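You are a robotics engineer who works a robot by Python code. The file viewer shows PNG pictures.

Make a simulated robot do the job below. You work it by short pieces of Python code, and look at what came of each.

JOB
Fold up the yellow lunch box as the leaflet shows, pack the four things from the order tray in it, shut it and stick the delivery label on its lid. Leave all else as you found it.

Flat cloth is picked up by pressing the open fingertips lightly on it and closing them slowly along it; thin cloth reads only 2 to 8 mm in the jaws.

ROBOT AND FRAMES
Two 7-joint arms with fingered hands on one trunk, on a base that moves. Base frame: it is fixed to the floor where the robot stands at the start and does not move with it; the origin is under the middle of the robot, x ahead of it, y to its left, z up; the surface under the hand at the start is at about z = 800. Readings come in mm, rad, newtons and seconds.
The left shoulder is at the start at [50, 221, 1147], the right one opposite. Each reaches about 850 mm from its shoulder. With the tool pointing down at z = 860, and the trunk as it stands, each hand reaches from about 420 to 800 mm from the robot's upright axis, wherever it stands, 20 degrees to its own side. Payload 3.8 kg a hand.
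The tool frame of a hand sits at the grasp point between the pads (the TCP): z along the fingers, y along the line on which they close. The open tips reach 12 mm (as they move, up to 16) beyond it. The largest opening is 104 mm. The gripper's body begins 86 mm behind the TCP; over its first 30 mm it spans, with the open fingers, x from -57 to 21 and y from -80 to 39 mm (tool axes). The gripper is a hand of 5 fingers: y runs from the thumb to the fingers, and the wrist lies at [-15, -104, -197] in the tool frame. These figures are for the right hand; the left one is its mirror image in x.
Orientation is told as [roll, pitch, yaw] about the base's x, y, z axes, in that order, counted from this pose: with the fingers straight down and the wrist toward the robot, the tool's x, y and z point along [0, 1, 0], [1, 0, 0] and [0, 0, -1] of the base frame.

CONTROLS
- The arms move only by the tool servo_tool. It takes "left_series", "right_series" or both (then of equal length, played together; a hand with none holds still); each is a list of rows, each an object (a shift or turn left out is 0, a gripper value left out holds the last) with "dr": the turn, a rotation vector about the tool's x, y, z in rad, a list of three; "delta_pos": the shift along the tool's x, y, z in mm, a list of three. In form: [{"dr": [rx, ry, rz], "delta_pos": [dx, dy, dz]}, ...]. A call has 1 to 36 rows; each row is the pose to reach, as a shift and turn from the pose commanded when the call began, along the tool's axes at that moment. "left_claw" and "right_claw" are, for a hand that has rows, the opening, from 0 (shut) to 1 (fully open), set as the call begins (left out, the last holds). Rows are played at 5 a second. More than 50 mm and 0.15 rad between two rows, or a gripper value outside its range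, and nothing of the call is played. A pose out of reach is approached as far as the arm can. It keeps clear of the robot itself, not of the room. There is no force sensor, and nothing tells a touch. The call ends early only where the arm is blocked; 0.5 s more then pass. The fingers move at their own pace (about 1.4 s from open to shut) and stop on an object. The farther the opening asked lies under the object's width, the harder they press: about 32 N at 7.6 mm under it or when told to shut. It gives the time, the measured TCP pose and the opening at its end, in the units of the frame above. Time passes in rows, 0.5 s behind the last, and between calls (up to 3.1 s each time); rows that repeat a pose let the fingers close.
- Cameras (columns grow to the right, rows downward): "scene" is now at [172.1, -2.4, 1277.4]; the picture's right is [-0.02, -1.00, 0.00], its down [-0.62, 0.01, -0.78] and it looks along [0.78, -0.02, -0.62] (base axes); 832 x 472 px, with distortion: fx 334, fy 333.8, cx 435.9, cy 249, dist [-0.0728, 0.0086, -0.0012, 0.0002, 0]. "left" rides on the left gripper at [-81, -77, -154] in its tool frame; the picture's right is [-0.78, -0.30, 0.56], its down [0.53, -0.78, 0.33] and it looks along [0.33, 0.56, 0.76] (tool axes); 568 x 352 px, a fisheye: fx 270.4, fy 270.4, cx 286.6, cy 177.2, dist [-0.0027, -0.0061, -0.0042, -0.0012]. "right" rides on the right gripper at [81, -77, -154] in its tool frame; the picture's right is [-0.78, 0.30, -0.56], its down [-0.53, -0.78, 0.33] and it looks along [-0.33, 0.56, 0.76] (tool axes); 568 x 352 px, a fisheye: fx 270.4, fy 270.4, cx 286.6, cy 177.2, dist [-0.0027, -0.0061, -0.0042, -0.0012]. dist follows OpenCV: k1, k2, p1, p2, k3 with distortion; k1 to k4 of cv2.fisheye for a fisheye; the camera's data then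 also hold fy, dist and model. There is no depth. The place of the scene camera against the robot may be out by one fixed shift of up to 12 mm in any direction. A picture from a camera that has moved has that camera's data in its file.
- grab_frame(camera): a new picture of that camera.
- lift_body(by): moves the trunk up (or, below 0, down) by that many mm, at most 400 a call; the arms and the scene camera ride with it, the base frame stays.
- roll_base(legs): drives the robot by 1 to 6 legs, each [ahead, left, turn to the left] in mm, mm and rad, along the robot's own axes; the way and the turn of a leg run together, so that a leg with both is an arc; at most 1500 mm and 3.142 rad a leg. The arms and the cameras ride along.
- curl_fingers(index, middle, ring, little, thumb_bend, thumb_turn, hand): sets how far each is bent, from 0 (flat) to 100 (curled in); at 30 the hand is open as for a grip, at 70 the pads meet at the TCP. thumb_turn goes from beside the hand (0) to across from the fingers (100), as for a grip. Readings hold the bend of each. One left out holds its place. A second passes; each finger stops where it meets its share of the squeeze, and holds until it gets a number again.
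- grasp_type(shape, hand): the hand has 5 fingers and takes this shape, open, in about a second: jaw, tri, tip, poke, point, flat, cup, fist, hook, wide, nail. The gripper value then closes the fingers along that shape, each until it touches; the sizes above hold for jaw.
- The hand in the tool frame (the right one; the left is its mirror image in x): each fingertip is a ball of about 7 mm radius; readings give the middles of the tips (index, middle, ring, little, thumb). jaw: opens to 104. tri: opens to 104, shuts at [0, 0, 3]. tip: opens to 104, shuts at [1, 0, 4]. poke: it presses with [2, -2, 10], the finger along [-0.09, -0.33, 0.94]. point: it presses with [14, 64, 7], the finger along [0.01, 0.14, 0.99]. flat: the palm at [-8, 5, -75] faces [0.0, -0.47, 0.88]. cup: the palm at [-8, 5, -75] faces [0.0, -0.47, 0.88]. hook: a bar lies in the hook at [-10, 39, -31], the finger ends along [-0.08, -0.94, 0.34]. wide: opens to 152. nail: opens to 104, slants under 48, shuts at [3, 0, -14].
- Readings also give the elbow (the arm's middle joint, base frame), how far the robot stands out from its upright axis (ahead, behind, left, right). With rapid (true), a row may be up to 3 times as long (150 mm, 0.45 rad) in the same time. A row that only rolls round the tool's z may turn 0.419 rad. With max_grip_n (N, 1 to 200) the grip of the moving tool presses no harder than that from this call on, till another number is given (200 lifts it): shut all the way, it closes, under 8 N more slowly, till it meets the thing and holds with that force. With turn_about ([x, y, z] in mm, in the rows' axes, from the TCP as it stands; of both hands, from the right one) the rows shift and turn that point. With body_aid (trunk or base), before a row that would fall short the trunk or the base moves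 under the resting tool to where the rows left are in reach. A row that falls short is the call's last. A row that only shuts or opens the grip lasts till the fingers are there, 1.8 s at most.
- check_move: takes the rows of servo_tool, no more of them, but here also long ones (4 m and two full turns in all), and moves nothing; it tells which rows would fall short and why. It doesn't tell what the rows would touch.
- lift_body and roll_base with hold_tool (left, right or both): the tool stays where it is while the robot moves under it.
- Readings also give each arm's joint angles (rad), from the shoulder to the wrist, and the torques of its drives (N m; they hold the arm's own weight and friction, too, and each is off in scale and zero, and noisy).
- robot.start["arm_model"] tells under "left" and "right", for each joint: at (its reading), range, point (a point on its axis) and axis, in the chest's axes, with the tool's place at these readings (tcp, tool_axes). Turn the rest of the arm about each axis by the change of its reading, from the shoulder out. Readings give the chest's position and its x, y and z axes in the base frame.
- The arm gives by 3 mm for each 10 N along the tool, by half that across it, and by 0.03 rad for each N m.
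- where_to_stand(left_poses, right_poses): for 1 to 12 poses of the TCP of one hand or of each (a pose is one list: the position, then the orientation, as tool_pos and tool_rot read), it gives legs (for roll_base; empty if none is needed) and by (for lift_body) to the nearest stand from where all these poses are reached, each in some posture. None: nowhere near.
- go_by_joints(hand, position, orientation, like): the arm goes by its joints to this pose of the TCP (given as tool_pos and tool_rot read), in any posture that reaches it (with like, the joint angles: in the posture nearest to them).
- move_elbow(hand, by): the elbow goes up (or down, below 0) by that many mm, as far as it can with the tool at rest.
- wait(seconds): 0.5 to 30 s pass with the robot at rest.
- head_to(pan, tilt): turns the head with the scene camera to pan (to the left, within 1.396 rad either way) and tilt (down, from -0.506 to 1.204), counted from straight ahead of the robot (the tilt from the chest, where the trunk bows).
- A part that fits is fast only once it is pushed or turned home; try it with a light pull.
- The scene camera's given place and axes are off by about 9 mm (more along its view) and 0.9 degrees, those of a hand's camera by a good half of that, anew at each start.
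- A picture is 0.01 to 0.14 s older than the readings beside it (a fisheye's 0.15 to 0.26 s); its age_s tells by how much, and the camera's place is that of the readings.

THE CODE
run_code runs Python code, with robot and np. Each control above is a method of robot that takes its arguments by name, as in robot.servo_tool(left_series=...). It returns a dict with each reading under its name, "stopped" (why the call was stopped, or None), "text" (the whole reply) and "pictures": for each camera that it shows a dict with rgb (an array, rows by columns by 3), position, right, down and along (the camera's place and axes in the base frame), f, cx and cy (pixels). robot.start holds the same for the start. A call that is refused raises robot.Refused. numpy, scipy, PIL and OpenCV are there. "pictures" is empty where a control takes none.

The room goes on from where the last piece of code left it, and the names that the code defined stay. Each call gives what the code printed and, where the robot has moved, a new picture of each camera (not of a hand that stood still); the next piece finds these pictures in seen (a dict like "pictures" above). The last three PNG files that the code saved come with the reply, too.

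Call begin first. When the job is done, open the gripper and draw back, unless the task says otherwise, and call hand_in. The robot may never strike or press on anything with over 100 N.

Request:
begin()

```text
The code runs in /workdir/runs/start0.
t: 0.0
left_tool_pos: [528.3, 175.4, 1012.9]
left_tool_rot: [-0.001, 0.0, 0.0]
left_finger_gap: 103.6
left_shape: jaw
left_bend: [30.0, 30.0, 30.0, 30.0, 30.0, 97.0]
left_fingertips: [[-5.7, 58.0, 2.6], [11.0, 59.0, 2.9], [28.5, 60.2, 0.0], [42.2, 56.8, -18.8], [0.2, -58.7, 2.9]]
left_joint angles: [0.819, 0.197, -0.195, 2.026, 0.222, -2.009, 0.288]
left_joint torques: [13.88, 0.52, 2.22, 4.5, -0.14, 0.69, 0.04]
left_elbow: [253.6, 271.4, 941.8]
right_tool_pos: [501.7, -234.4, 1057.6]
right_tool_rot: [0.001, 0.0, 0.0]
right_finger_gap: 103.4
right_shape: jaw
right_bend: [30.0, 30.0, 30.0, 30.0, 30.0, 97.0]
right_fingertips: [[6.0, 57.9, 3.4], [-11.1, 59.5, 4.2], [-28.0, 59.0, 0.0], [-43.3, 56.4, -18.7], [0.3, -58.9, 2.4]]
right_joint angles: [1.246, 1.047, -0.7, 2.089, -2.061, 1.653, -2.351]
right_joint torques: [10.92, 1.99, 5.83, 2.35, -0.33, -0.49, -0.08]
right_elbow: [206.4, -467.3, 1094.3]
trunk travel left (down, up): [-225.0, 231.0]
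robot x, y, heading: [1.4, 0.0, 0.001]
stands out: [604.0, 316.0, 332.0, 543.0]
chest position: [11.8, -0.3, 1152.9]
chest axes: [[0.99, 0.0, -0.1411], [0.0, 1.0, 0.0], [0.1411, 0.0, 0.99]]
head pan, tilt: [-0.021, 0.529]
at 0 s; pictures: scene, right, left
```

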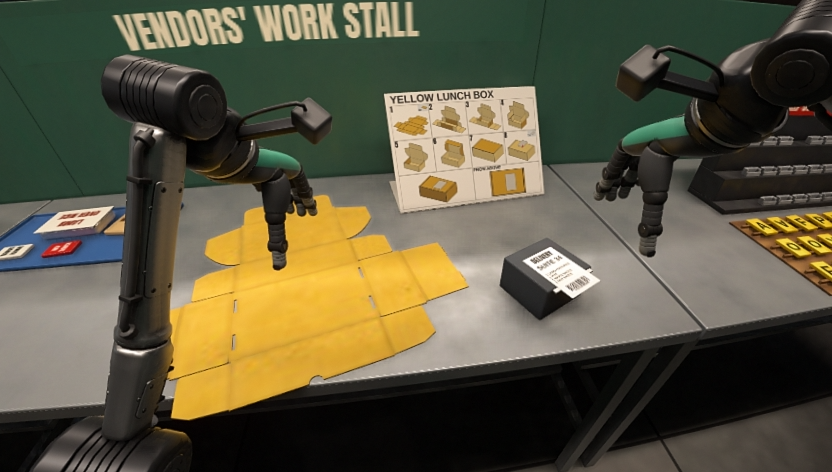

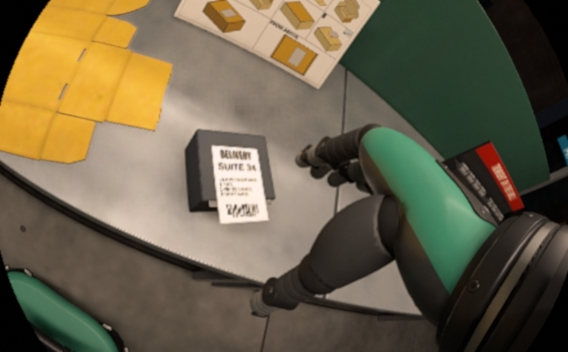

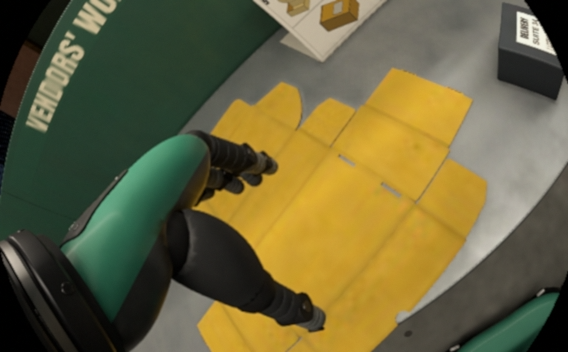

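```python
from PIL import Image
import cv2, json
print(robot.start.keys())
print(robot.start['arm_model'])
p=robot.start['pictures']
for k,v in p.items():
    print(k,{a:(b if a!='rgb' else b.shape) for a,b in v.items()})
im=p['scene']['rgb']
Image.fromarray(im[80:220,375:555]).resize((1260,980),Image.LANCZOS).save('a.png')
```

```text
dict_keys(['stopped', 'text', 't', 'left_tool_pos', 'left_tool_rot', 'left_finger_gap', 'left_shape', 'left_bend', 'left_fingertips', 'left_joint angles', 'left_joint torques', 'left_elbow', 'right_tool_pos', 'right_tool_rot', 'right_finger_gap', 'right_shape', 'right_bend', 'right_fingertips', 'right_joint angles', 'right_joint torques', 'right_elbow', 'trunk travel left (down, up)', 'robot x, y, heading', 'stands out', 'chest position', 'chest axes', 'head pan, tilt', 'pictures', 'arm_model'])
{'left': {'at': [0.81926, 0.19775, -0.19513, 2.02545, 0.22131, -2.00922, 0.2878], 'range': [[-1.15192, 2.96706], [-0.40143, 2.56563], [-2.56563, 2.56563], [0.03491, 2.51327], [-2.86234, 2.86234], [-2.00713, 2.00713], [-3.00197, 3.00197]], 'point': [[39.7, 152.1, 0.2], [39.7, 221.2, 0.2], [102.5, 238.4, -58.4], [269.6, 272.9, -174.8], [330.4, 248.7, -87.6], [400.0, 191.4, 116.4], [438.9, 191.4, 77.6]], 'axis': [[0.0, -1.0, 0.0], [0.6826, 0.0, 0.7308], [-0.7166, -0.1964, 0.6693], [0.0085, -0.9619, -0.2731], [-0.3119, 0.257, -0.9147], [-0.2003, -0.9589, -0.2011], [-0.7085, 0.0, 0.7057]], 'slides': [False, False, False, False, False, False, False], 'tcp': [531.2, 176.4, -64.1], 'tool_axes': [[-0.0001, 1.0, -0.0001], [0.99, 0.0001, 0.1411], [0.1411, -0.0001, -0.99]]}, 'right': {'at': [1.24582, 1.04755, -0.69935, 2.08898, -2.06036, 1.653, -2.35096], 'range': [[-1.15192, 2.96706], [-0.40143, 2.56563], [-2.56563, 2.56563], [0.03491, 2.51327], [-2.86234, 2.86234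], [-2.00713, 2.00713], [-3.00197, 3.00197]], 'point': [[39.7, -152.0, 0.2], [39.7, -221.0, 0.2], [81.2, -296.9, -13.7], [200.8, -464.5, -30.1], [270.1, -407.7, 32.0], [367.5, -249.7, 155.7], [406.4, -249.7, 116.9]], 'axis': [[0.0, -1.0, 0.0], [-0.319, 0.0, -0.9478], [0.4736, -0.8662, -0.1594], [-0.423, -0.3824, 0.8215], [0.4365, 0.7085, 0.5545], [-0.5018, 0.7033, -0.5035], [0.7083, 0.0001, -0.7059]], 'slides': [False, False, False, False, False, False, False], 'tcp': [498.7, -234.7, -24.9], 'tool_axes': [[-0.0001, 1.0, 0.0], [0.99, 0.0001, 0.1409], [0.1409, 0.0, -0.99]]}}
scene {'position': array([ 172.1,   -2.4, 1277.4]), 'right': array([-0.0204, -0.9998,  0.0029]), 'down': array([-0.6215,  0.0104, -0.7833]), 'along': array([ 0.7831, -0.0177, -0.6216]), 'f': 334.0, 'cx': 435.9, 'cy': 249.0, 'fy': 333.8, 'dist': array([-0.0728,  0.0086, -0.0012,  0.0002,  0.    ]), 'model': 'radial', 'age_s': 0.05, 'rgb': (472, 832, 3)}
right {'position': array([ 426.2, -155.1, 1211. ]), 'right': array([ 0.2971, -0.7763,  0.556 ]), 'down': array([-0.7774, -0.5347, -0.3311]), 'along': array([ 0.5544, -0.3339, -0.7624]), 'f': 270.4, 'cx': 286.6, 'cy': 177.2, 'fy': 270.4, 'dist': array([-0.0027, -0.0061, -0.0042, -0.0012]), 'model': 'fisheye', 'age_s': 0.226, 'rgb': (352, 568, 3)}
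left {'position': array([ 450.9,   95.2, 1167.4]), 'right': array([-0.297 , -0.777 , -0.5549]), 'down': array([-0.7769,  0.5345, -0.3327]), 'along': array([ 0.5553,  0.3323, -0.7625]), 'f': 270.4, 'cx': 286.6, 'cy': 177.2, 'fy': 270.4, 'dist': array([-0.0027, -0.0061, -0.0042, -0.0012]), 'model': 'fisheye', 'age_s': 0.175, 'rgb': (352, 568, 3)}
at 0 s; pictures: a.png
```

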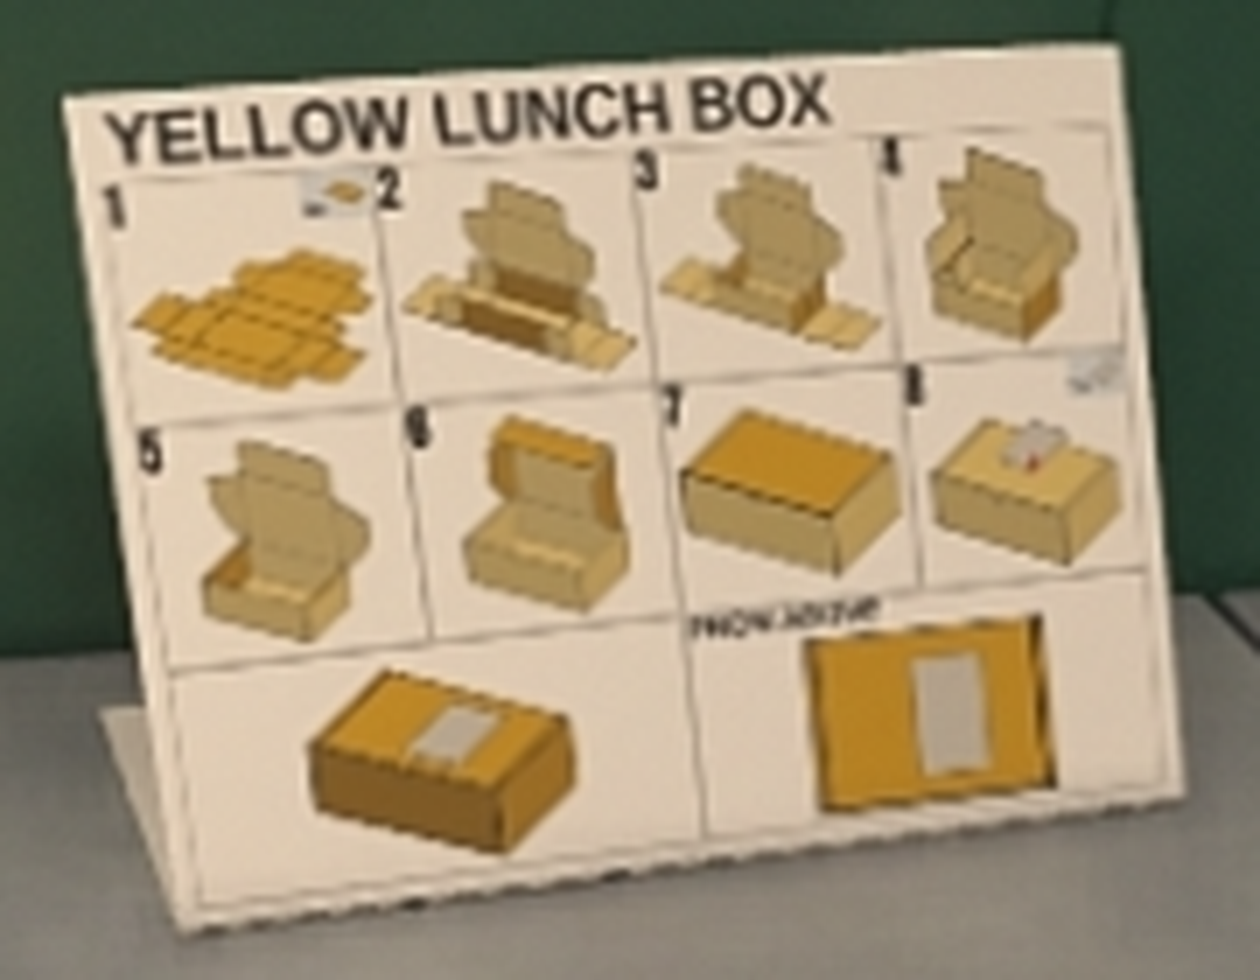

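```python
from scipy.spatial.transform import Rotation as Rot
R0=np.array([[0,1,0],[1,0,0],[0,0,-1.]]).T
def rpy2R(r): return Rot.from_euler('xyz',r).as_matrix()@R0
def R2rpy(R): return Rot.from_matrix(R@R0.T).as_euler('xyz')
def ray(c,u,v):
    K=np.array([[c['f'],0,c['cx']],[0,c.get('fy',c['f']),c['cy']],[0,0,1.]])
    pt=np.array([[[u,v]]],float)
    if c['model']=='fisheye':
        x=(u-c['cx'])/c['f'];y=(v-c['cy'])/c['fy'];td=np.hypot(x,y);th=td;k=c['dist']
        for i in range(20):
            f=th*(1+k[0]*th**2+k[1]*th**4+k[2]*th**6+k[3]*th**8)-td
            df=1+3*k[0]*th**2+5*k[1]*th**4+7*k[2]*th**6+9*k[3]*th**8
            th-=f/df
        s=np.sin(th)/max(td,1e-9); d=np.array([x*s,y*s,np.cos(th)])
    else:
        q=cv2.undistortPointsIter(pt,K,np.array(c['dist']),None,None,(3,100,1e-9))[0,0]; d=np.array([q[0],q[1],1.])
    w=d[0]*np.array(c['right'])+d[1]*np.array(c['down'])+d[2]*np.array(c['along'])
    return w/np.linalg.norm(w)
def onz(c,u,v,z=800):
    d=ray(c,u,v);p=np.array(c['position']);return p+d*(z-p[2])/d[2]
def proj(c,P):
    P=np.atleast_2d(np.array(P,float))-np.array(c['position'])
    X=P@np.array(c['right']);Y=P@np.array(c['down']);Z=P@np.array(c['along']);k=c['dist']
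    if c['model']=='fisheye':
        r=np.hypot(X,Y);th=np.arctan2(r,Z);td=th*(1+k[0]*th**2+k[1]*th**4+k[2]*th**6+k[3]*th**8)
        x=X/np.maximum(r,1e-9)*td;y=Y/np.maximum(r,1e-9)*td
    else:
        a=X/Z;b=Y/Z;r2=a*a+b*b;g=1+k[0]*r2+k[1]*r2**2+k[4]*r2**3
        x=a*g+2*k[2]*a*b+k[3]*(r2+2*a*a);y=b*g+k[2]*(r2+2*b*b)+2*k[3]*a*b
    return np.stack([x*c['f']+c['cx'],y*c['fy']+c['cy']],1)
def tri(obs):
    A=np.zeros((3,3));b=np.zeros(3)
    for c,u,v in obs:
        d=ray(c,u,v);M=np.eye(3)-np.outer(d,d);A+=M;b+=M@np.array(c['position'])
    P=np.linalg.solve(A,b)
    return P,[np.round(proj(c,P)[0]-[u,v],1).tolist() for c,u,v in obs]
def crop(c,x0,y0,x1,y1,s=4,name='a.png',grid=True):
    im=c['rgb'] if isinstance(c,dict) else c
    o=np.array(Image.fromarray(im[y0:y1,x0:x1]).resize(((x1-x0)*s,(y1-y0)*s),Image.BICUBIC))
    if grid:
        st=20 if (x1-x0)<320 else 50
        for x in range((x0//st+1)*st,x1,st):
            X=int((x-x0+.5)*s);cv2.line(o,(X,0),(X,8),(0,255,255),1);cv2.putText(o,str(x),(X-14,22),0,.45,(0,255,255),1)
        for y in range((y0//st+1)*st,y1,st):
            Y=int((y-y0+.5)*s);cv2.line(o,(0,Y),(8,Y),(0,255,255),1);cv2.putText(o,str(y),(10,Y+4),0,.45,(0,255,255),1)
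    Image.fromarray(o).save(name)
S0=robot.start['pictures']
r=robot.head_to(pan=0.8,tilt=0.55); print(r['text'])
SL=r['pictures']['scene']; Image.fromarray(SL['rgb']).save('a.png')
r=robot.head_to(pan=-0.8,tilt=0.55)
SR=r['pictures']['scene']; Image.fromarray(SR['rgb']).save('b.png')
r=robot.head_to(pan=0.1,tilt=0.7)
```

```text
t: 1.6
left_tool_pos: [528.3, 175.4, 1012.9]
left_tool_rot: [-0.001, 0.0, 0.0]
left_finger_gap: 103.6
left_shape: jaw
left_bend: [30.0, 30.0, 30.0, 30.0, 30.0, 97.0]
left_fingertips: [[-5.7, 58.0, 2.6], [11.0, 59.0, 2.9], [28.5, 60.2, 0.0], [42.2, 56.8, -18.8], [0.2, -58.7, 2.9]]
left_joint angles: [0.819, 0.197, -0.195, 2.025, 0.222, -2.009, 0.288]
left_joint torques: [13.51, 0.54, 1.97, 4.7, -0.16, 0.7, -0.01]
left_elbow: [253.6, 271.4, 941.8]
right_tool_pos: [501.7, -234.4, 1057.6]
right_tool_rot: [0.001, 0.0, 0.0]
right_finger_gap: 103.4
right_shape: jaw
right_bend: [30.0, 30.0, 30.0, 30.0, 30.0, 97.0]
right_fingertips: [[6.0, 57.9, 3.4], [-11.1, 59.5, 4.2], [-28.0, 59.0, 0.0], [-43.3, 56.4, -18.7], [0.3, -58.9, 2.4]]
right_joint angles: [1.246, 1.047, -0.7, 2.089, -2.061, 1.653, -2.351]
right_joint torques: [10.51, 2.42, 6.22, 1.39, -0.4, -0.45, -0.03]
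right_elbow: [206.4, -467.3, 1094.3]
trunk travel left (down, up): [-225.0, 231.0]
robot x, y, heading: [1.4, 0.0, 0.001]
stands out: [604.0, 316.0, 332.0, 543.0]
chest position: [11.8, -0.3, 1152.9]
chest axes: [[0.99, 0.0, -0.1411], [0.0, 1.0, 0.0], [0.1411, 0.0, 0.99]]
head pan, tilt: [0.801, 0.552]
Traceback (most recent call last):
  File "code2", line 50, in <module>
    SL=r['pictures']['scene']; Image.fromarray(SL['rgb']).save('a.png')
       ~~~~~~~~~~~~~^^^^^^^^^
KeyError: 'scene'
at 2 s; pictures: scene
```

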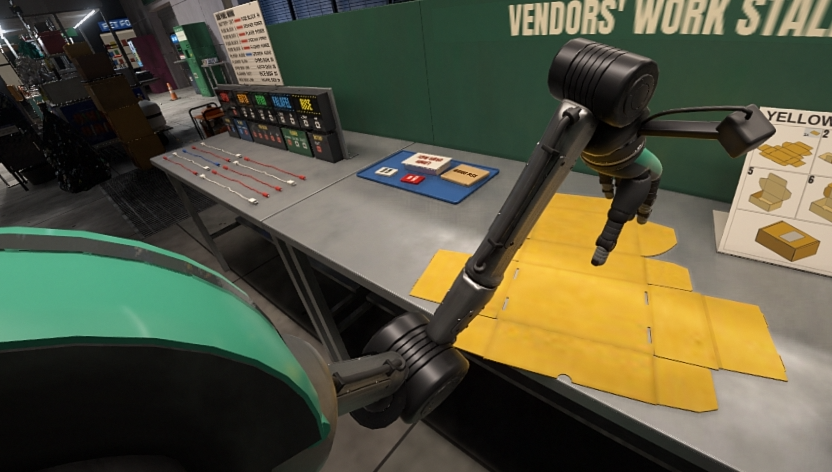

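```python
def snap(cam='scene'):
    r=robot.grab_frame(camera=cam); return r['pictures'][cam]
SL=seen['scene']
crop(SL,340,130,520,220,6,'a.png')
r=robot.head_to(pan=-0.7,tilt=0.55)
SR=snap(); Image.fromarray(SR['rgb']).save('b.png')
r=robot.head_to(pan=0.1,tilt=0.7)
c=S0['scene']
for n,(u,v) in dict(frontL=(172,418),notch=(317,379),frontR=(416,346),slotL1=(235,305),slotL2=(234,342),slotR1=(362,272),slotR2=(371,301),Rtip1=(439,243),Rtip2=(468,286),lidtop1=(245,211),lidtop2=(330,196),edge1=(0,422),edge2=(700,331),leaf1=(401,212),leaf2=(545,194),back1=(0,203),back2=(600,163)).items():
    print(n,onz(c,u,v).round())
for (u,v) in [(358,175),(470,194),(499,169),(404,151),(385,172),(412,180),(427,163),(465,176)]: print(onz(SL,u,v).round())
```

```text
frontL [382. 377. 800.]
notch [449. 176. 800.]
frontR [510.  23. 800.]
slotL1 [605. 377. 800.]
slotL2 [518. 341. 800.]
slotR1 [698. 142. 800.]
slotR2 [614. 112. 800.]
Rtip1 [796. -24. 800.]
Rtip2 [652. -78. 800.]
lidtop1 [950. 506. 800.]
lidtop2 [1026.  286.  800.]
edge1 [363. 648. 800.]
edge2 [ 523. -494.  800.]
leaf1 [934.  74. 800.]
leaf2 [1028. -342.  800.]
back1 [1030. 1379.  800.]
back2 [1251. -605.  800.]
[ 680. 1106.  800.]
[801. 679. 800.]
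[990. 714. 800.]
[ 924. 1136.  800.]
[ 752. 1038.  800.]
[764. 903. 800.]
[891. 964. 800.]
[885. 774. 800.]
at 5 s; pictures: scene, a.png, b.png
```

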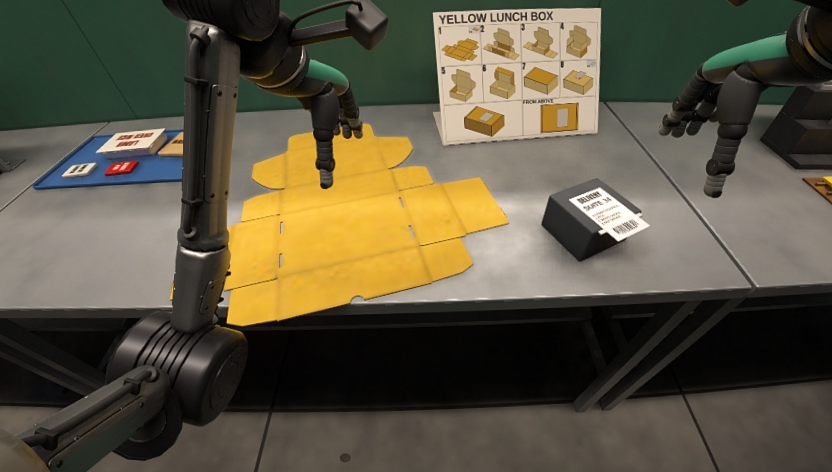

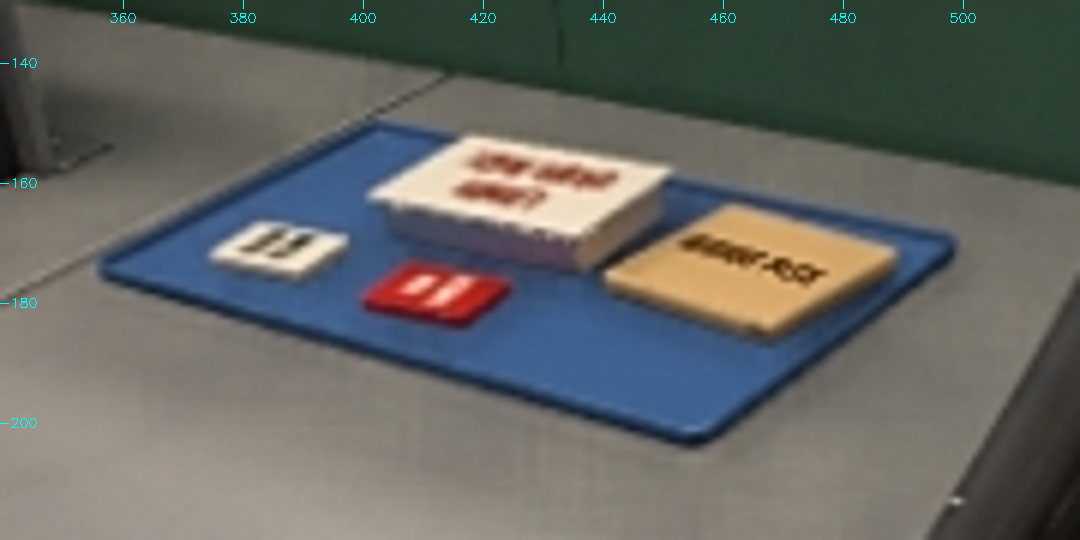

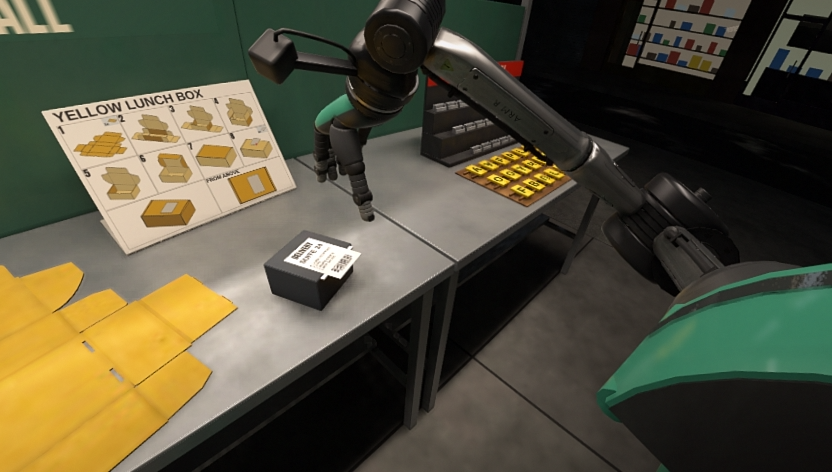

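```python
np.set_printoptions(precision=3,suppress=True,linewidth=150)
LAST={}
CMD={}
def upd(r):
    for k,v in r.items():
        if k not in('pictures',): LAST[k]=v
    return r
def meas(h): return np.array(LAST[h+'_tool_pos'],float),rpy2R(LAST[h+'_tool_rot'])
def sync(h=None):
    for k in ([h] if h else ['left','right']): CMD[k]=meas(k)
upd(robot.start); sync()
def slerp(Ra,Rb,t): return Ra@Rot.from_rotvec(Rot.from_matrix(Ra.T@Rb).as_rotvec()*t).as_matrix()
def ang(Ra,Rb): return np.linalg.norm(Rot.from_matrix(Ra.T@Rb).as_rotvec())
def rows_of(h,poses):
    p0,Ra=CMD[h]
    return [dict(dr=Rot.from_matrix(Ra.T@R).as_rotvec().tolist(),delta_pos=(Ra.T@(np.array(p)-p0)).tolist()) for p,R in poses]
def st(h):
    p,R=meas(h);pc,Rc=CMD[h]
    return f"{h[0].upper()} pos {p.round(1)} rpy {np.array(LAST[h+'_tool_rot'])} err {(p-pc).round(1)} {ang(R,Rc):.3f} gap {LAST[h+'_finger_gap']} q {np.array(LAST[h+'_joint angles']).round(2)}"
PIC={}
def play(L=None,R=None,quiet=False,**kw):
    n=max(len(L or []),len(R or []))
    seq={}
    if L: seq['left']=list(L)+[L[-1]]*(n-len(L))
    if R: seq['right']=list(R)+[R[-1]]*(n-len(R))
    ok=True
    for i in range(0,n,36):
        a={h+'_series':rows_of(h,s[i:i+36]) for h,s in seq.items()}
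        r=upd(robot.servo_tool(**a,**kw)); PIC.update(r['pictures'])
        for h,s in seq.items(): CMD[h]=(np.array(s[i:i+36][-1][0],float),s[i:i+36][-1][1])
        if r['stopped']:
            print('STOPPED',r['stopped'])
            for h in seq: print(st(h)); sync(h)
            ok=False;break
    if not quiet:
        for h in seq: print(st(h))
    return ok
def path(h,wps,step=30,rstep=0.12,start=None):
    p0,Ra=start or CMD[h];out=[]
    for w in wps:
        p=np.array(w[0],float) if w[0] is not None else p0
        R=w[1] if w[1] is not None else Ra
        s=w[2] if len(w)>2 else step
        n=max(1,int(np.ceil(max(np.linalg.norm(p-p0)/s,ang(Ra,R)/rstep))))
        out+=[(p0+(p-p0)*(i/n),slerp(Ra,R,i/n)) for i in range(1,n+1)]
        p0,Ra=p,R
    return out
def mv(h,p=None,R=None,step=30,claw=None,**kw):
    s=path(h,[(p,R)],step)
    if claw is not None: kw[h+'_claw']=claw
    return play(**{h[0].upper():s},**kw)
def mvs(h,wps,step=30,claw=None,**kw):
    s=path(h,wps,step)
    if claw is not None: kw[h+'_claw']=claw
    return play(**{h[0].upper():s},**kw)
def chk(h,wps):
    s=path(h,wps,200,0.5)
    r=robot.check_move(**{h+'_series':rows_of(h,s)}); return r['text']
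def look(cam):
    c=snap(cam);PIC[cam]=c;return c
def Rz(a): return Rot.from_euler('z',a).as_matrix()
def Rx(a): return Rot.from_euler('x',a).as_matrix()
def Ry(a): return Rot.from_euler('y',a).as_matrix()
print(rpy2R([0,-0.7,0]))
print(chk('right',[([760,-230,1000],rpy2R([0,-0.6,0.3]))]))
```

```text
[[ 0.     0.765  0.644]
 [ 1.     0.     0.   ]
 [ 0.     0.644 -0.765]]
every row is in reach
right fingertips at the last pose, as now bent (base frame): [[805.0, -210.0, 1030.0], [812.0, -226.0, 1030.0], [814.0, -243.0, 1033.0], [807.0, -261.0, 1048.0], [714.0, -244.0, 965.0]]
at 5 s; pictures: scene
```

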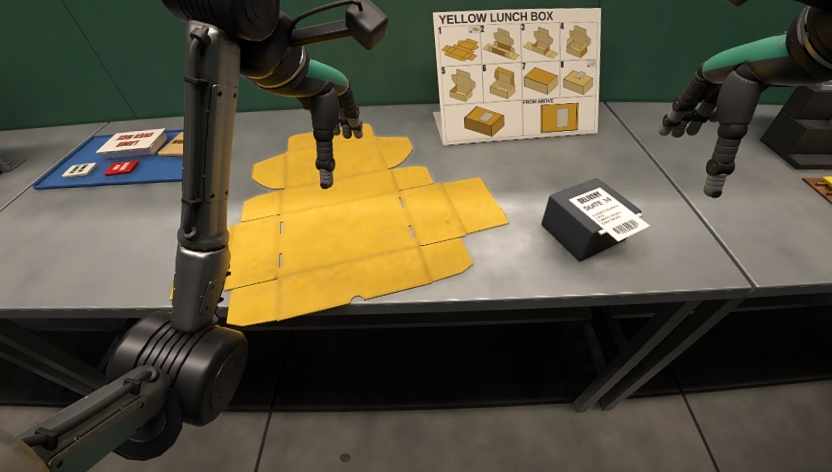

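```python
robot.grasp_type(shape='fist',hand='right')
mv('right',[840,-220,980],rpy2R([0,-0.65,0.5]))
c=look('right'); crop(c,0,0,568,352,2,'a.png',False)
```

```text
R pos [ 746.6 -224.7 1002.8] rpy [ 0.036 -0.473  0.351] err [-93.4  -4.7  22.8] 0.221 gap 95.8 q [ 1.72  0.82 -1.63  1.23 -1.62  0.4  -3.02]
at 10 s; pictures: scene, right, a.png
```

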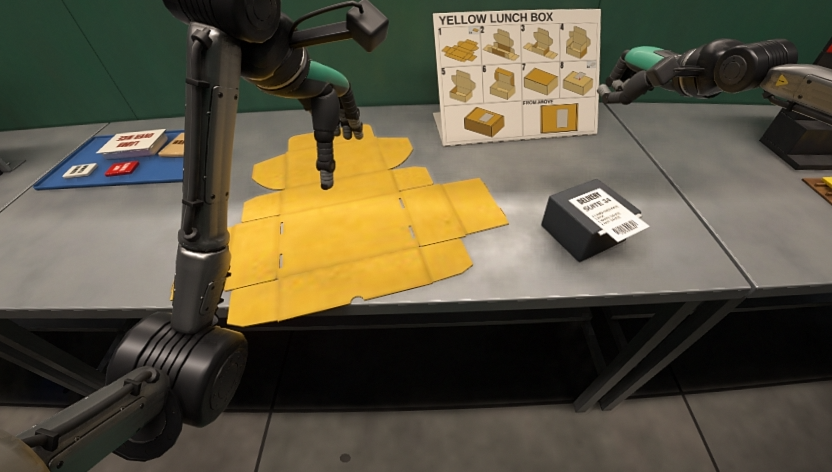

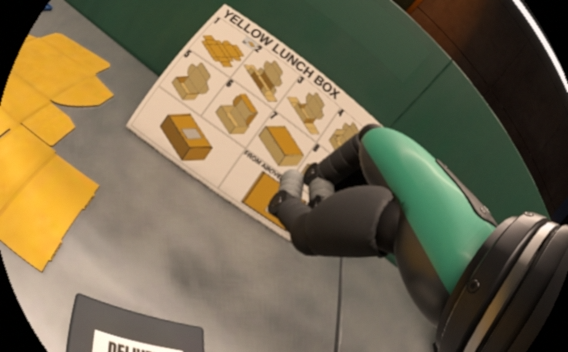

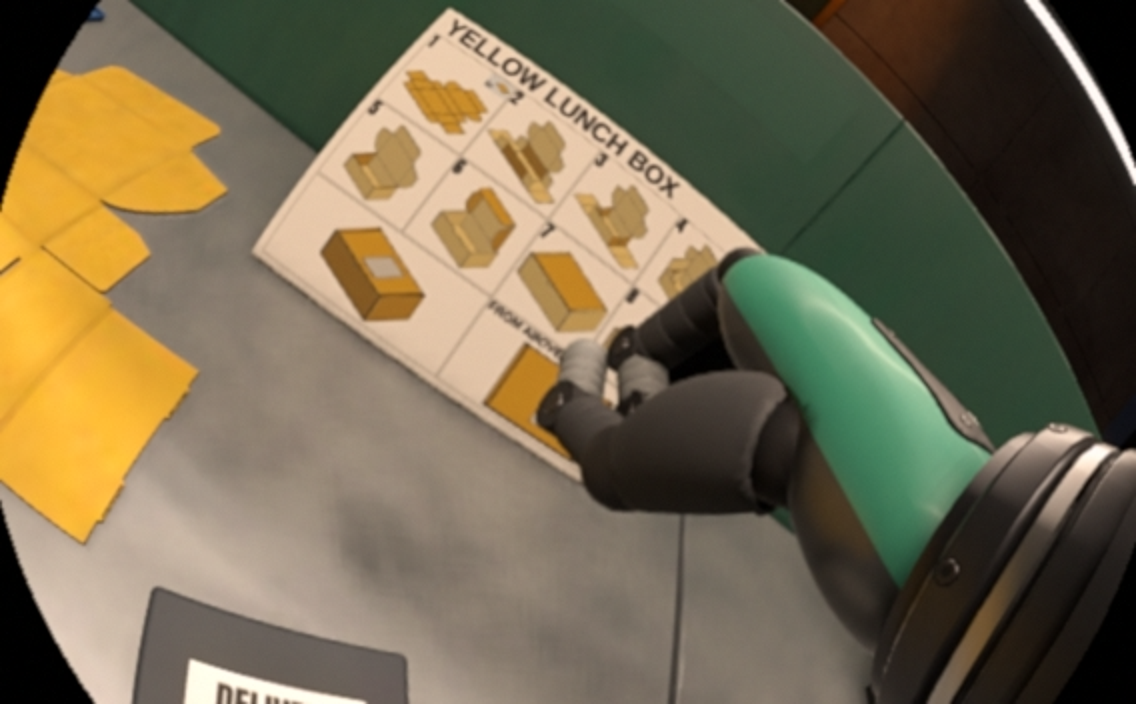

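```python
print(LAST['text']); print(LAST.keys())
```

```text
t: 9.5
left_tool_pos: [528.2, 175.2, 1012.8]
left_tool_rot: [-0.001, 0.0, 0.0]
left_finger_gap: 103.6
left_shape: jaw
left_bend: [30.0, 30.0, 30.0, 30.0, 30.0, 97.0]
left_fingertips: [[-5.7, 58.0, 2.6], [11.0, 59.0, 2.9], [28.5, 60.2, 0.0], [42.2, 56.8, -18.8], [0.2, -58.7, 2.9]]
left_joint angles: [0.815, 0.199, -0.195, 2.025, 0.222, -2.007, 0.288]
left_joint torques: [13.73, 0.39, 1.82, 4.92, -0.19, 0.68, 0.04]
left_elbow: [252.8, 271.8, 942.9]
right_tool_pos: [746.6, -224.7, 1002.8]
right_tool_rot: [0.036, -0.473, 0.351]
right_finger_gap: 95.8
right_shape: fist
right_bend: [100.0, 100.0, 100.0, 100.0, 85.0, 85.0]
right_fingertips: [[5.4, -6.6, -57.5], [-10.3, -7.7, -57.1], [-25.2, -9.8, -63.0], [-37.0, -9.6, -65.9], [20.2, 18.2, -18.9]]
right_joint angles: [1.716, 0.815, -1.632, 1.232, -1.623, 0.4, -3.023]
right_joint torques: [15.48, -1.43, 7.0, 0.98, 0.03, -0.87, 0.03]
right_elbow: [273.8, -414.9, 1148.9]
right hand out of reach, approached as far as the arm can: row 9 (row 9: joint 7 at its end (1 is at the shoulder); short by 7.0 mm and 0.017 rad)
right joints allow a turn about the tool's z of: [0.0, 0.0]
trunk travel left (down, up): [-225.0, 231.0]
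robot x, y, heading: [1.4, 0.0, 0.001]
stands out: [770.0, 316.0, 332.0, 478.0]
chest position: [9.1, -0.1, 1153.3]
chest axes: [[0.9901, -0.0001, -0.1401], [0.0002, 1.0, 0.0001], [0.1401, -0.0001, 0.9901]]
head pan, tilt: [0.099, 0.702]
dict_keys(['stopped', 'text', 't', 'left_tool_pos', 'left_tool_rot', 'left_finger_gap', 'left_shape', 'left_bend', 'left_fingertips', 'left_joint angles', 'left_joint torques', 'left_elbow', 'right_tool_pos', 'right_tool_rot', 'right_finger_gap', 'right_shape', 'right_bend', 'right_fingertips', 'right_joint angles', 'right_joint torques', 'right_elbow', 'trunk travel left (down, up)', 'robot x, y, heading', 'stands out', 'chest position', 'chest axes', 'head pan, tilt', 'arm_model', 'right hand out of reach, approached as far as the arm can', "right joints allow a turn about the tool's z of"])
at 10 s; pictures: none, as the robot has not moved
```

```python
from scipy.optimize import least_squares
AM=robot.start['arm_model']
def chestT():
    return np.array(LAST['chest position'],float),np.array(LAST['chest axes'],float).T
def fk_c(h,q,full=False):
    m=AM[h];R=np.eye(3);t=np.zeros(3);pts=[];axs=[]
    for i in range(7):
        a=np.array(m['axis'][i]);a=a/np.linalg.norm(a);p=np.array(m['point'][i])
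        pts.append(R@p+t);axs.append(R@a)
        Ri=Rot.from_rotvec(a*(q[i]-m['at'][i])).as_matrix()
        t=R@(p-Ri@p)+t;R=R@Ri
    P=R@np.array(m['tcp'])+t;RR=R@np.array(m['tool_axes']).T
    return (P,RR,np.array(pts),np.array(axs)) if full else (P,RR)
def fk(h,q,ch=None):
    cp,cR=ch or chestT();P,RR,pts,axs=fk_c(h,q,True)
    return cR@P+cp,cR@RR,pts@cR.T+cp,axs@cR.T
def ik(h,p,R,q0,ch=None,margin=0.05,it=60):
    lo,hi=np.array(AM[h]['range']).T;lo=lo+margin;hi=hi-margin
    q=np.clip(np.array(q0,float),lo,hi);mid=(lo+hi)/2;half=(hi-lo)/2
    for k in range(it):
        P,RR,pts,axs=fk(h,q,ch)
        e=np.r_[(np.array(p)-P)/300,Rot.from_matrix(R@RR.T).as_rotvec()]
        J=np.vstack([np.cross(axs,P-pts).T/300,axs.T])
        free=np.ones(7,bool)
        for _ in range(3):
            Jf=J*free;Ji=Jf.T@np.linalg.inv(Jf@Jf.T+1e-3*np.eye(6))
            g=-((q-mid)/half)**5*0.3*(k<it-12)*free
            dq=Ji@e+(np.eye(7)-Ji@Jf)@g
            bad=((q<=lo+1e-6)&(dq<0))|((q>=hi-1e-6)&(dq>0))
            if not bad.any():break
            free&=~bad
        n=np.abs(dq).max()
        if n>0.4:dq*=0.4/n
        q=np.clip(q+dq,lo,hi)
    P,RR,pts,axs=fk(h,q,ch)
    return q,np.linalg.norm(P-p),ang(RR,R),pts[3]
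for h in ['left','right']:
    P,RR,pts,_=fk(h,LAST[h+'_joint angles']);print(P,R2rpy(RR),pts[3],LAST[h+'_tool_pos'],LAST[h+'_elbow'])
def play(L=None,R=None,quiet=False,**kw):
    n=max(len(L or []),len(R or []))
    seq={}
    if L: seq['left']=list(L)+[L[-1]]*(n-len(L))
    if R: seq['right']=list(R)+[R[-1]]*(n-len(R))
    for i in range(0,n,36):
        a={h+'_series':rows_of(h,s[i:i+36]) for h,s in seq.items()}
        r=upd(robot.servo_tool(**a,**kw)); PIC.update(r['pictures'])
        for h,s in seq.items(): CMD[h]=(np.array(s[i:i+36][-1][0],float),s[i:i+36][-1][1])
        ex=[l for l in r['text'].split('\n') if l.split(':')[0] not in STD]
        if ex: print('\n'.join(ex))
        if r['stopped'] or 'out of reach' in r['text']:
            print('STOPPED',r['stopped'])
            for h in seq: print(st(h)); sync(h)
            raise RuntimeError('move cut short')
    if not quiet:
        for h in seq: print(st(h))
    return True
STD=set(l.split(':')[0] for l in robot.start['text'].split('\n'))
def gj(h,p,R,like=None):
    kw={} if like is None else dict(like=[float(x) for x in like])
    r=upd(robot.go_by_joints(hand=h,position=[float(x) for x in p],orientation=R2rpy(R).tolist(),**kw))
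    CMD[h]=(np.array(p,float),R)
    ex=[l for l in r['text'].split('\n') if l.split(':')[0] not in STD]
    if ex: print('\n'.join(ex))
    print(st(h))
    if r['stopped']: sync(h); raise RuntimeError(r['stopped'])
sync()
print(ik('right',np.array([840,-220,980]),rpy2R([0,-0.65,0.5]),[1,0.5,0,1.5,0,-1,0]))
print(ik('right',np.array([600,-250,1080]),rpy2R([0,-0.4,0.2]),[1,0.5,0,1.5,0,-1,0]))
```

```text
[ 525.986  176.559 1013.466] [-0.     0.002  0.   ] [250.679 273.154 941.675] [528.2, 175.2, 1012.8] [252.8, 271.8, 942.9]
[ 745.326 -224.443 1003.006] [ 0.036 -0.473  0.352] [ 270.08  -413.464 1147.291] [746.6, -224.7, 1002.8] [273.8, -414.9, 1148.9]
(array([ 1.342,  0.26 , -0.423,  0.493,  1.477, -0.66 , -1.047]), np.float64(30.760684247144727), np.float64(0.023196782047535825), array([ 324.25 , -284.453, 1070.17 ]))
(array([ 0.93 ,  0.891, -0.366,  1.943,  0.846, -1.242,  0.386]), np.float64(1.1718571004216928e-13), np.float64(2.8547250136172733e-16), array([ 204.021, -441.6  , 1032.514]))
at 10 s; pictures: none, as the robot has not moved
```

```python
mv('right',[620,-250,1080],rpy2R([0,-0.3,0.2]))
q=ik('right',np.array([600,-250,1080]),rpy2R([0,-0.4,0.2]),[1,0.5,0,1.5,0,-1,0])[0]
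gj('right',[600,-250,1080],rpy2R([0,-0.4,0.2]),q)
print(chk('right',[([810,-220,1000],rpy2R([0,-0.75,0.4]))]))
```

```text
right joints allow a turn about the tool's z of: [2.967, -0.175]
R pos [ 621.4 -251.2 1077.1] rpy [ 0.    -0.303  0.197] err [ 1.4 -1.2 -2.9] 0.004 gap 95.8 q [ 1.96  1.14 -1.62  1.79 -1.92  0.88 -2.53]
R pos [ 600.8 -250.  1078.1] rpy [ 0.003 -0.406  0.202] err [ 0.8  0.  -1.9] 0.007 gap 95.8 q [ 1.14  1.1  -0.67  1.96  0.96 -1.07  0.53]
every row is in reach
right fingertips at the last pose, as now bent (base frame): [[767.0, -232.0, 1038.0], [773.0, -246.0, 1037.0], [773.0, -263.0, 1039.0], [776.0, -274.0, 1041.0], [802.0, -201.0, 1026.0]]
at 16 s; pictures: scene, right
```

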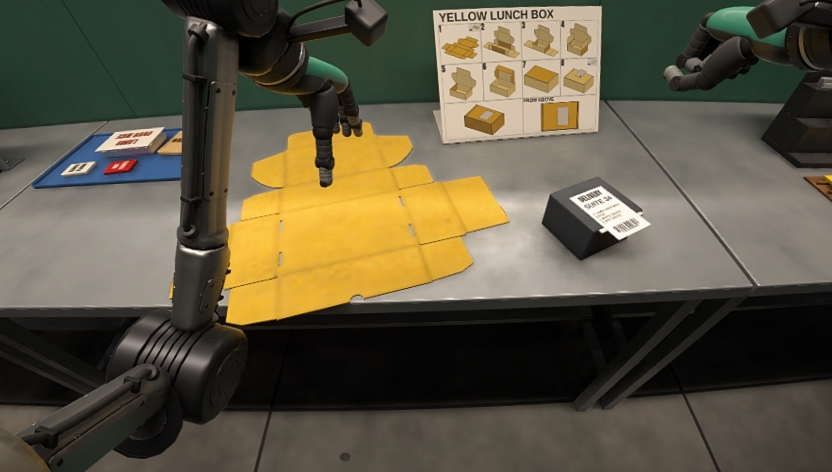

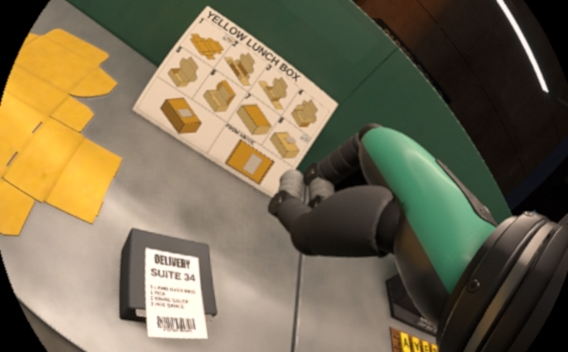

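```python
def rect(c,O,U,V,w,h,s=1.0):
    # plane image: origin O (top-left), U right, V down, w,h in mm, s px/mm
    xs=(np.arange(int(w*s))+.5)/s;ys=(np.arange(int(h*s))+.5)/s
    X,Y=np.meshgrid(xs,ys);P=np.array(O)+X.reshape(-1,1)*np.array(U)+Y.reshape(-1,1)*np.array(V)
    uv=proj(c,P).astype(np.float32)
    return cv2.remap(c['rgb'],uv[:,0].reshape(X.shape),uv[:,1].reshape(X.shape),cv2.INTER_CUBIC)
c1=seen['right'];c2=seen['scene']
for a,b in [((207,6),(433,11)),((132,110),(445,144)),((339,104),(601,7))]:
    print(tri([(c1,*a),(c2,*b)]))
mv('right',[825,-200,1010],rpy2R([0,-0.8,0.3]))
cL=look('right')
```

```text
(array([1039.777,  106.227, 1070.563]), [[0.2, -0.3], [-0.0, 0.4]])
(array([892.147,  66.594, 822.175]), [[-0.2, 0.5], [-0.2, -0.5]])
(array([1110.782, -282.244, 1074.646]), [[0.2, -0.2], [-0.1, 0.3]])
right joints allow a turn about the tool's z of: [0.0, 0.0]
R pos [ 825.7 -200.2 1010.3] rpy [ 0.001 -0.802  0.298] err [ 0.7 -0.2  0.3] 0.002 gap 95.8 q [ 1.33  0.52 -1.01  0.92  1.16 -0.2  -0.08]
at 18 s; pictures: scene, right
```

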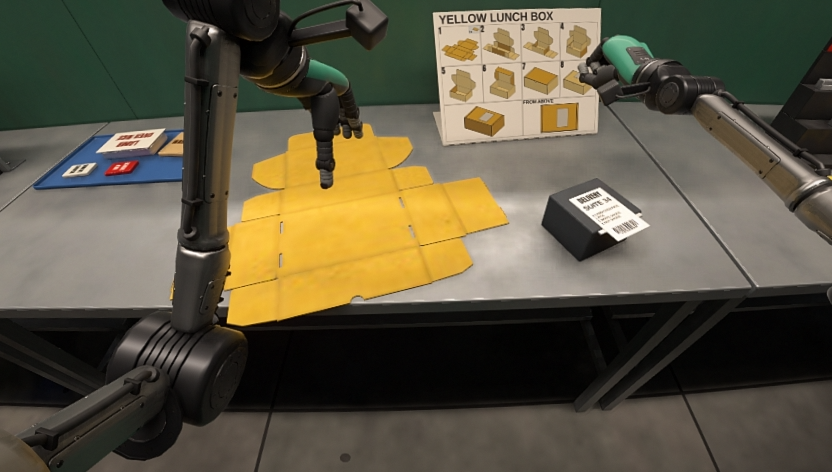

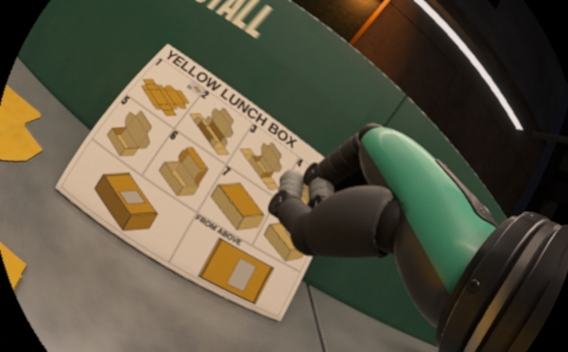

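```python
STD.update(["right joints allow a turn about the tool's z of","left joints allow a turn about the tool's z of"])
A=np.array([1039.8,106.2,1070.6]);B=np.array([892.1,66.6,822.2]);C=np.array([1110.8,-282.2,1074.6])
U=(C-A)/np.linalg.norm(C-A);V=(B-A);V-=U*(U@V);V/=np.linalg.norm(V)
Image.fromarray(rect(cL,A-10*U-10*V,U,V,420,310,3)).save('a.png')
mv('right',[560,-330,1080],rpy2R([0,-0.3,0.0]))
mv('left',[520,480,1080],rpy2R([0,-0.3,0.3]))
upd(robot.head_to(pan=0.4,tilt=0.7))
c=look('scene')
def topview(c,x0,x1,y0,y1,z=800,s=1.2,name='b.png',grid=50):
    o=rect(c,[x1,y1,z],[0,-1,0],[-1,0,0],y1-y0,x1-x0,s)
    if grid:
        for y in range(int(np.ceil(y0/grid))*grid,y1,grid):
            X=int((y1-y)*s);cv2.putText(o,str(y),(X-14,12),0,.4,(0,255,255),1)
            for x in range(int(np.ceil(x0/grid))*grid,x1,grid):
                Y=int((x1-x)*s);cv2.drawMarker(o,(X,Y),(0,255,255),cv2.MARKER_CROSS,5,1)
        for x in range(int(np.ceil(x0/grid))*grid,x1,grid):
            cv2.putText(o,str(x),(2,int((x1-x)*s)+4),0,.4,(0,255,255),1)
    if name: Image.fromarray(o).save(name)
    return o
topview(c,300,1150,-350,700,800,1.2);
```

```text
R pos [ 561.2 -331.9 1080.5] rpy [ 0.    -0.302 -0.005] err [ 1.2 -1.9  0.5] 0.005 gap 95.8 q [ 1.08  1.31 -0.6   2.01  1.04 -1.18  0.63]
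L pos [ 519.9  482.3 1080.8] rpy [ 0.001 -0.3    0.299] err [-0.1  2.3  0.8] 0.001 gap 103.6 q [ 0.69  0.59  0.42  1.95  0.44 -1.71  0.03]
at 25 s; pictures: scene, right, left, a.png, b.png
```

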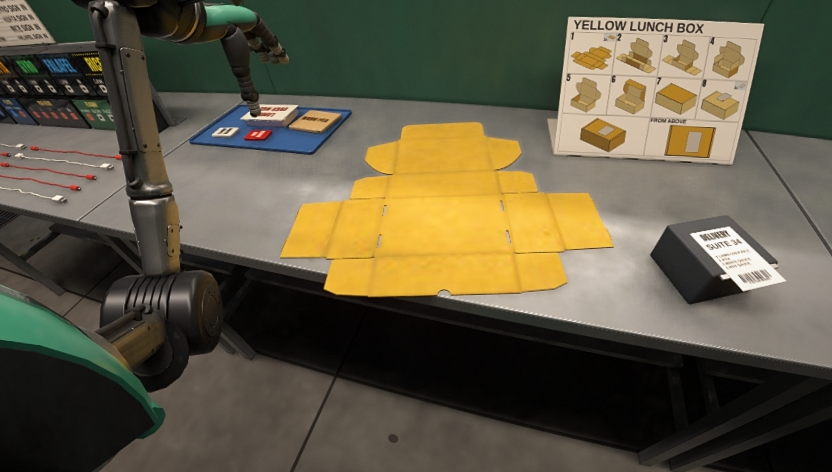

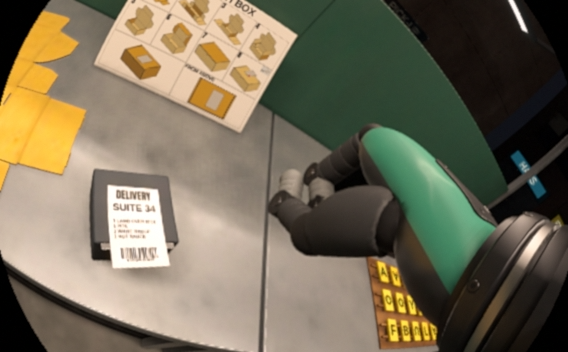

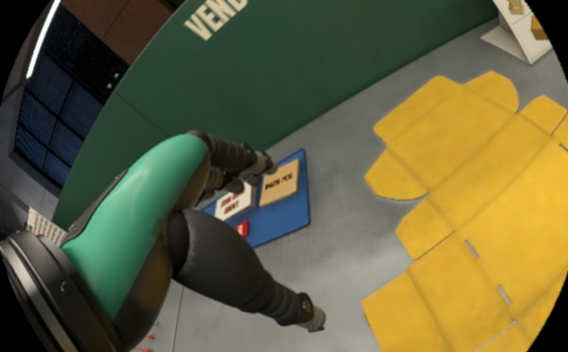

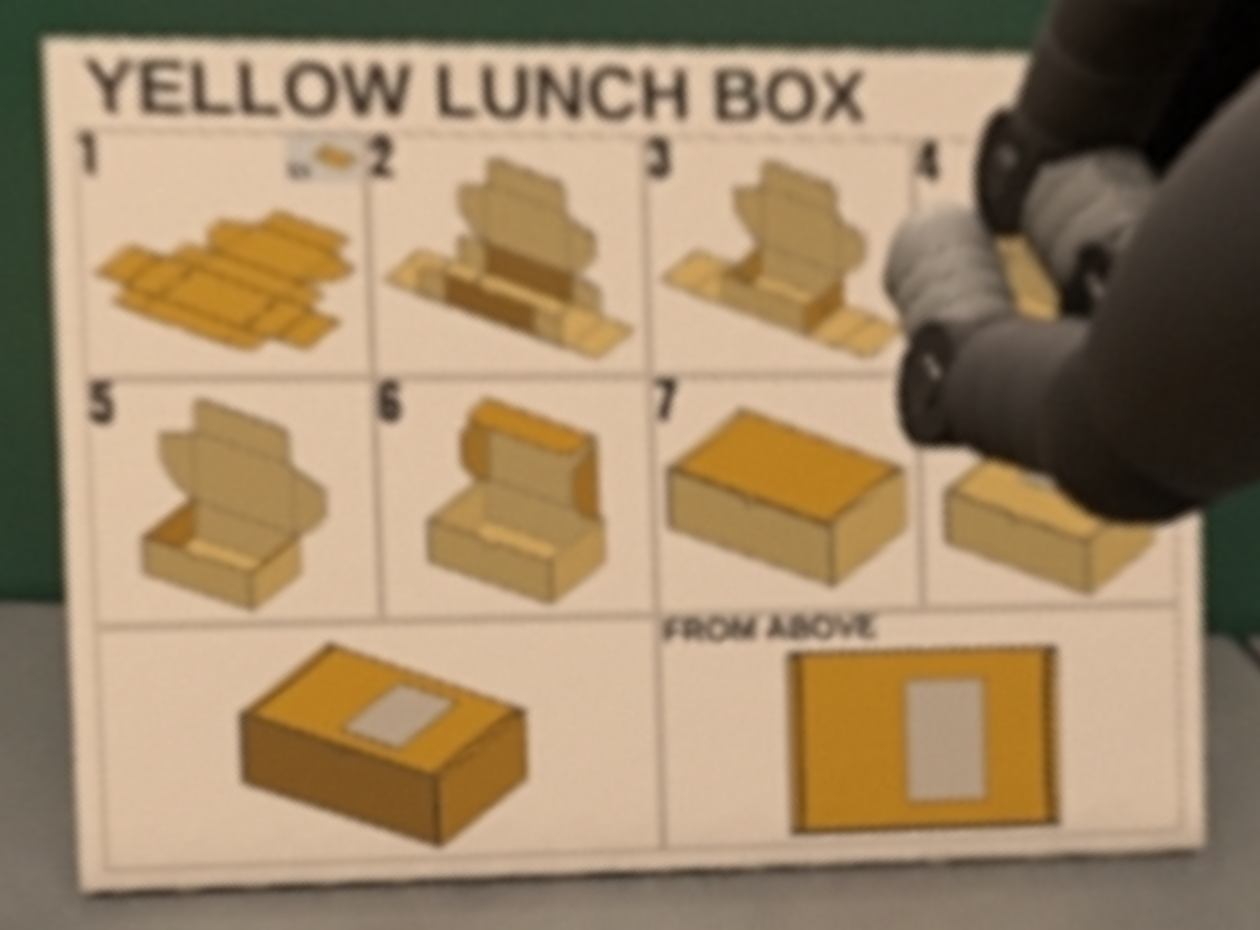

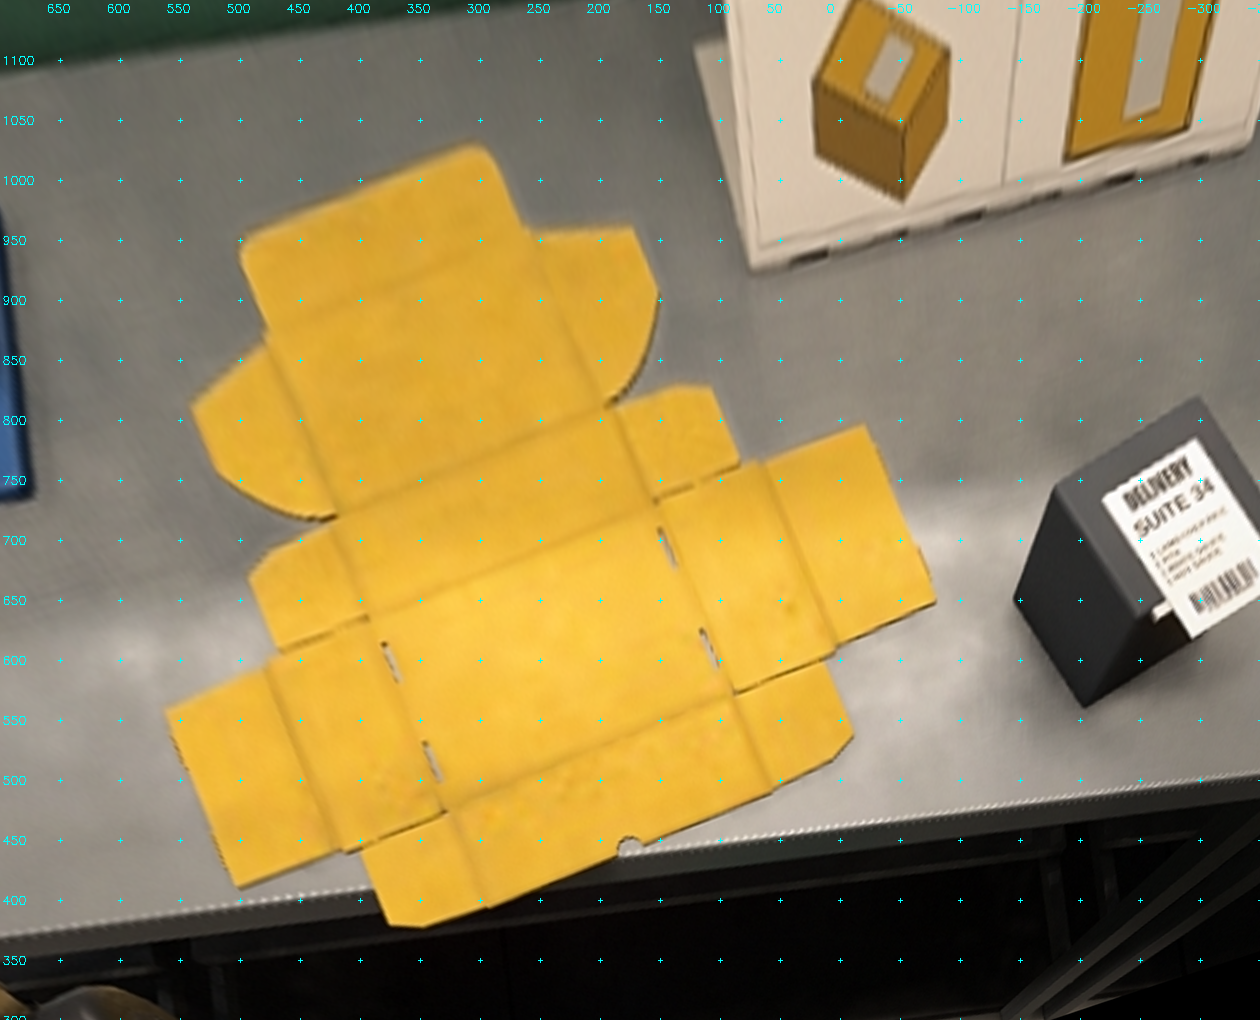

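```python
CAL=[('scene',S0['scene']),('left',S0['left']),('right',S0['right']),('scene',SL),('scene',SR),('scene',c),('left',seen['left']),('right',c1)]
upd(robot.head_to(pan=0.0,tilt=1.2))
cD=look('scene'); Image.fromarray(cD['rgb']).save('a.png')
upd(robot.head_to(pan=1.0,tilt=1.2))
cD2=look('scene')
print(LAST['stands out'])
```

```text
[587.0, 316.0, 546.0, 572.0]
at 28 s; pictures: scene, a.png
```

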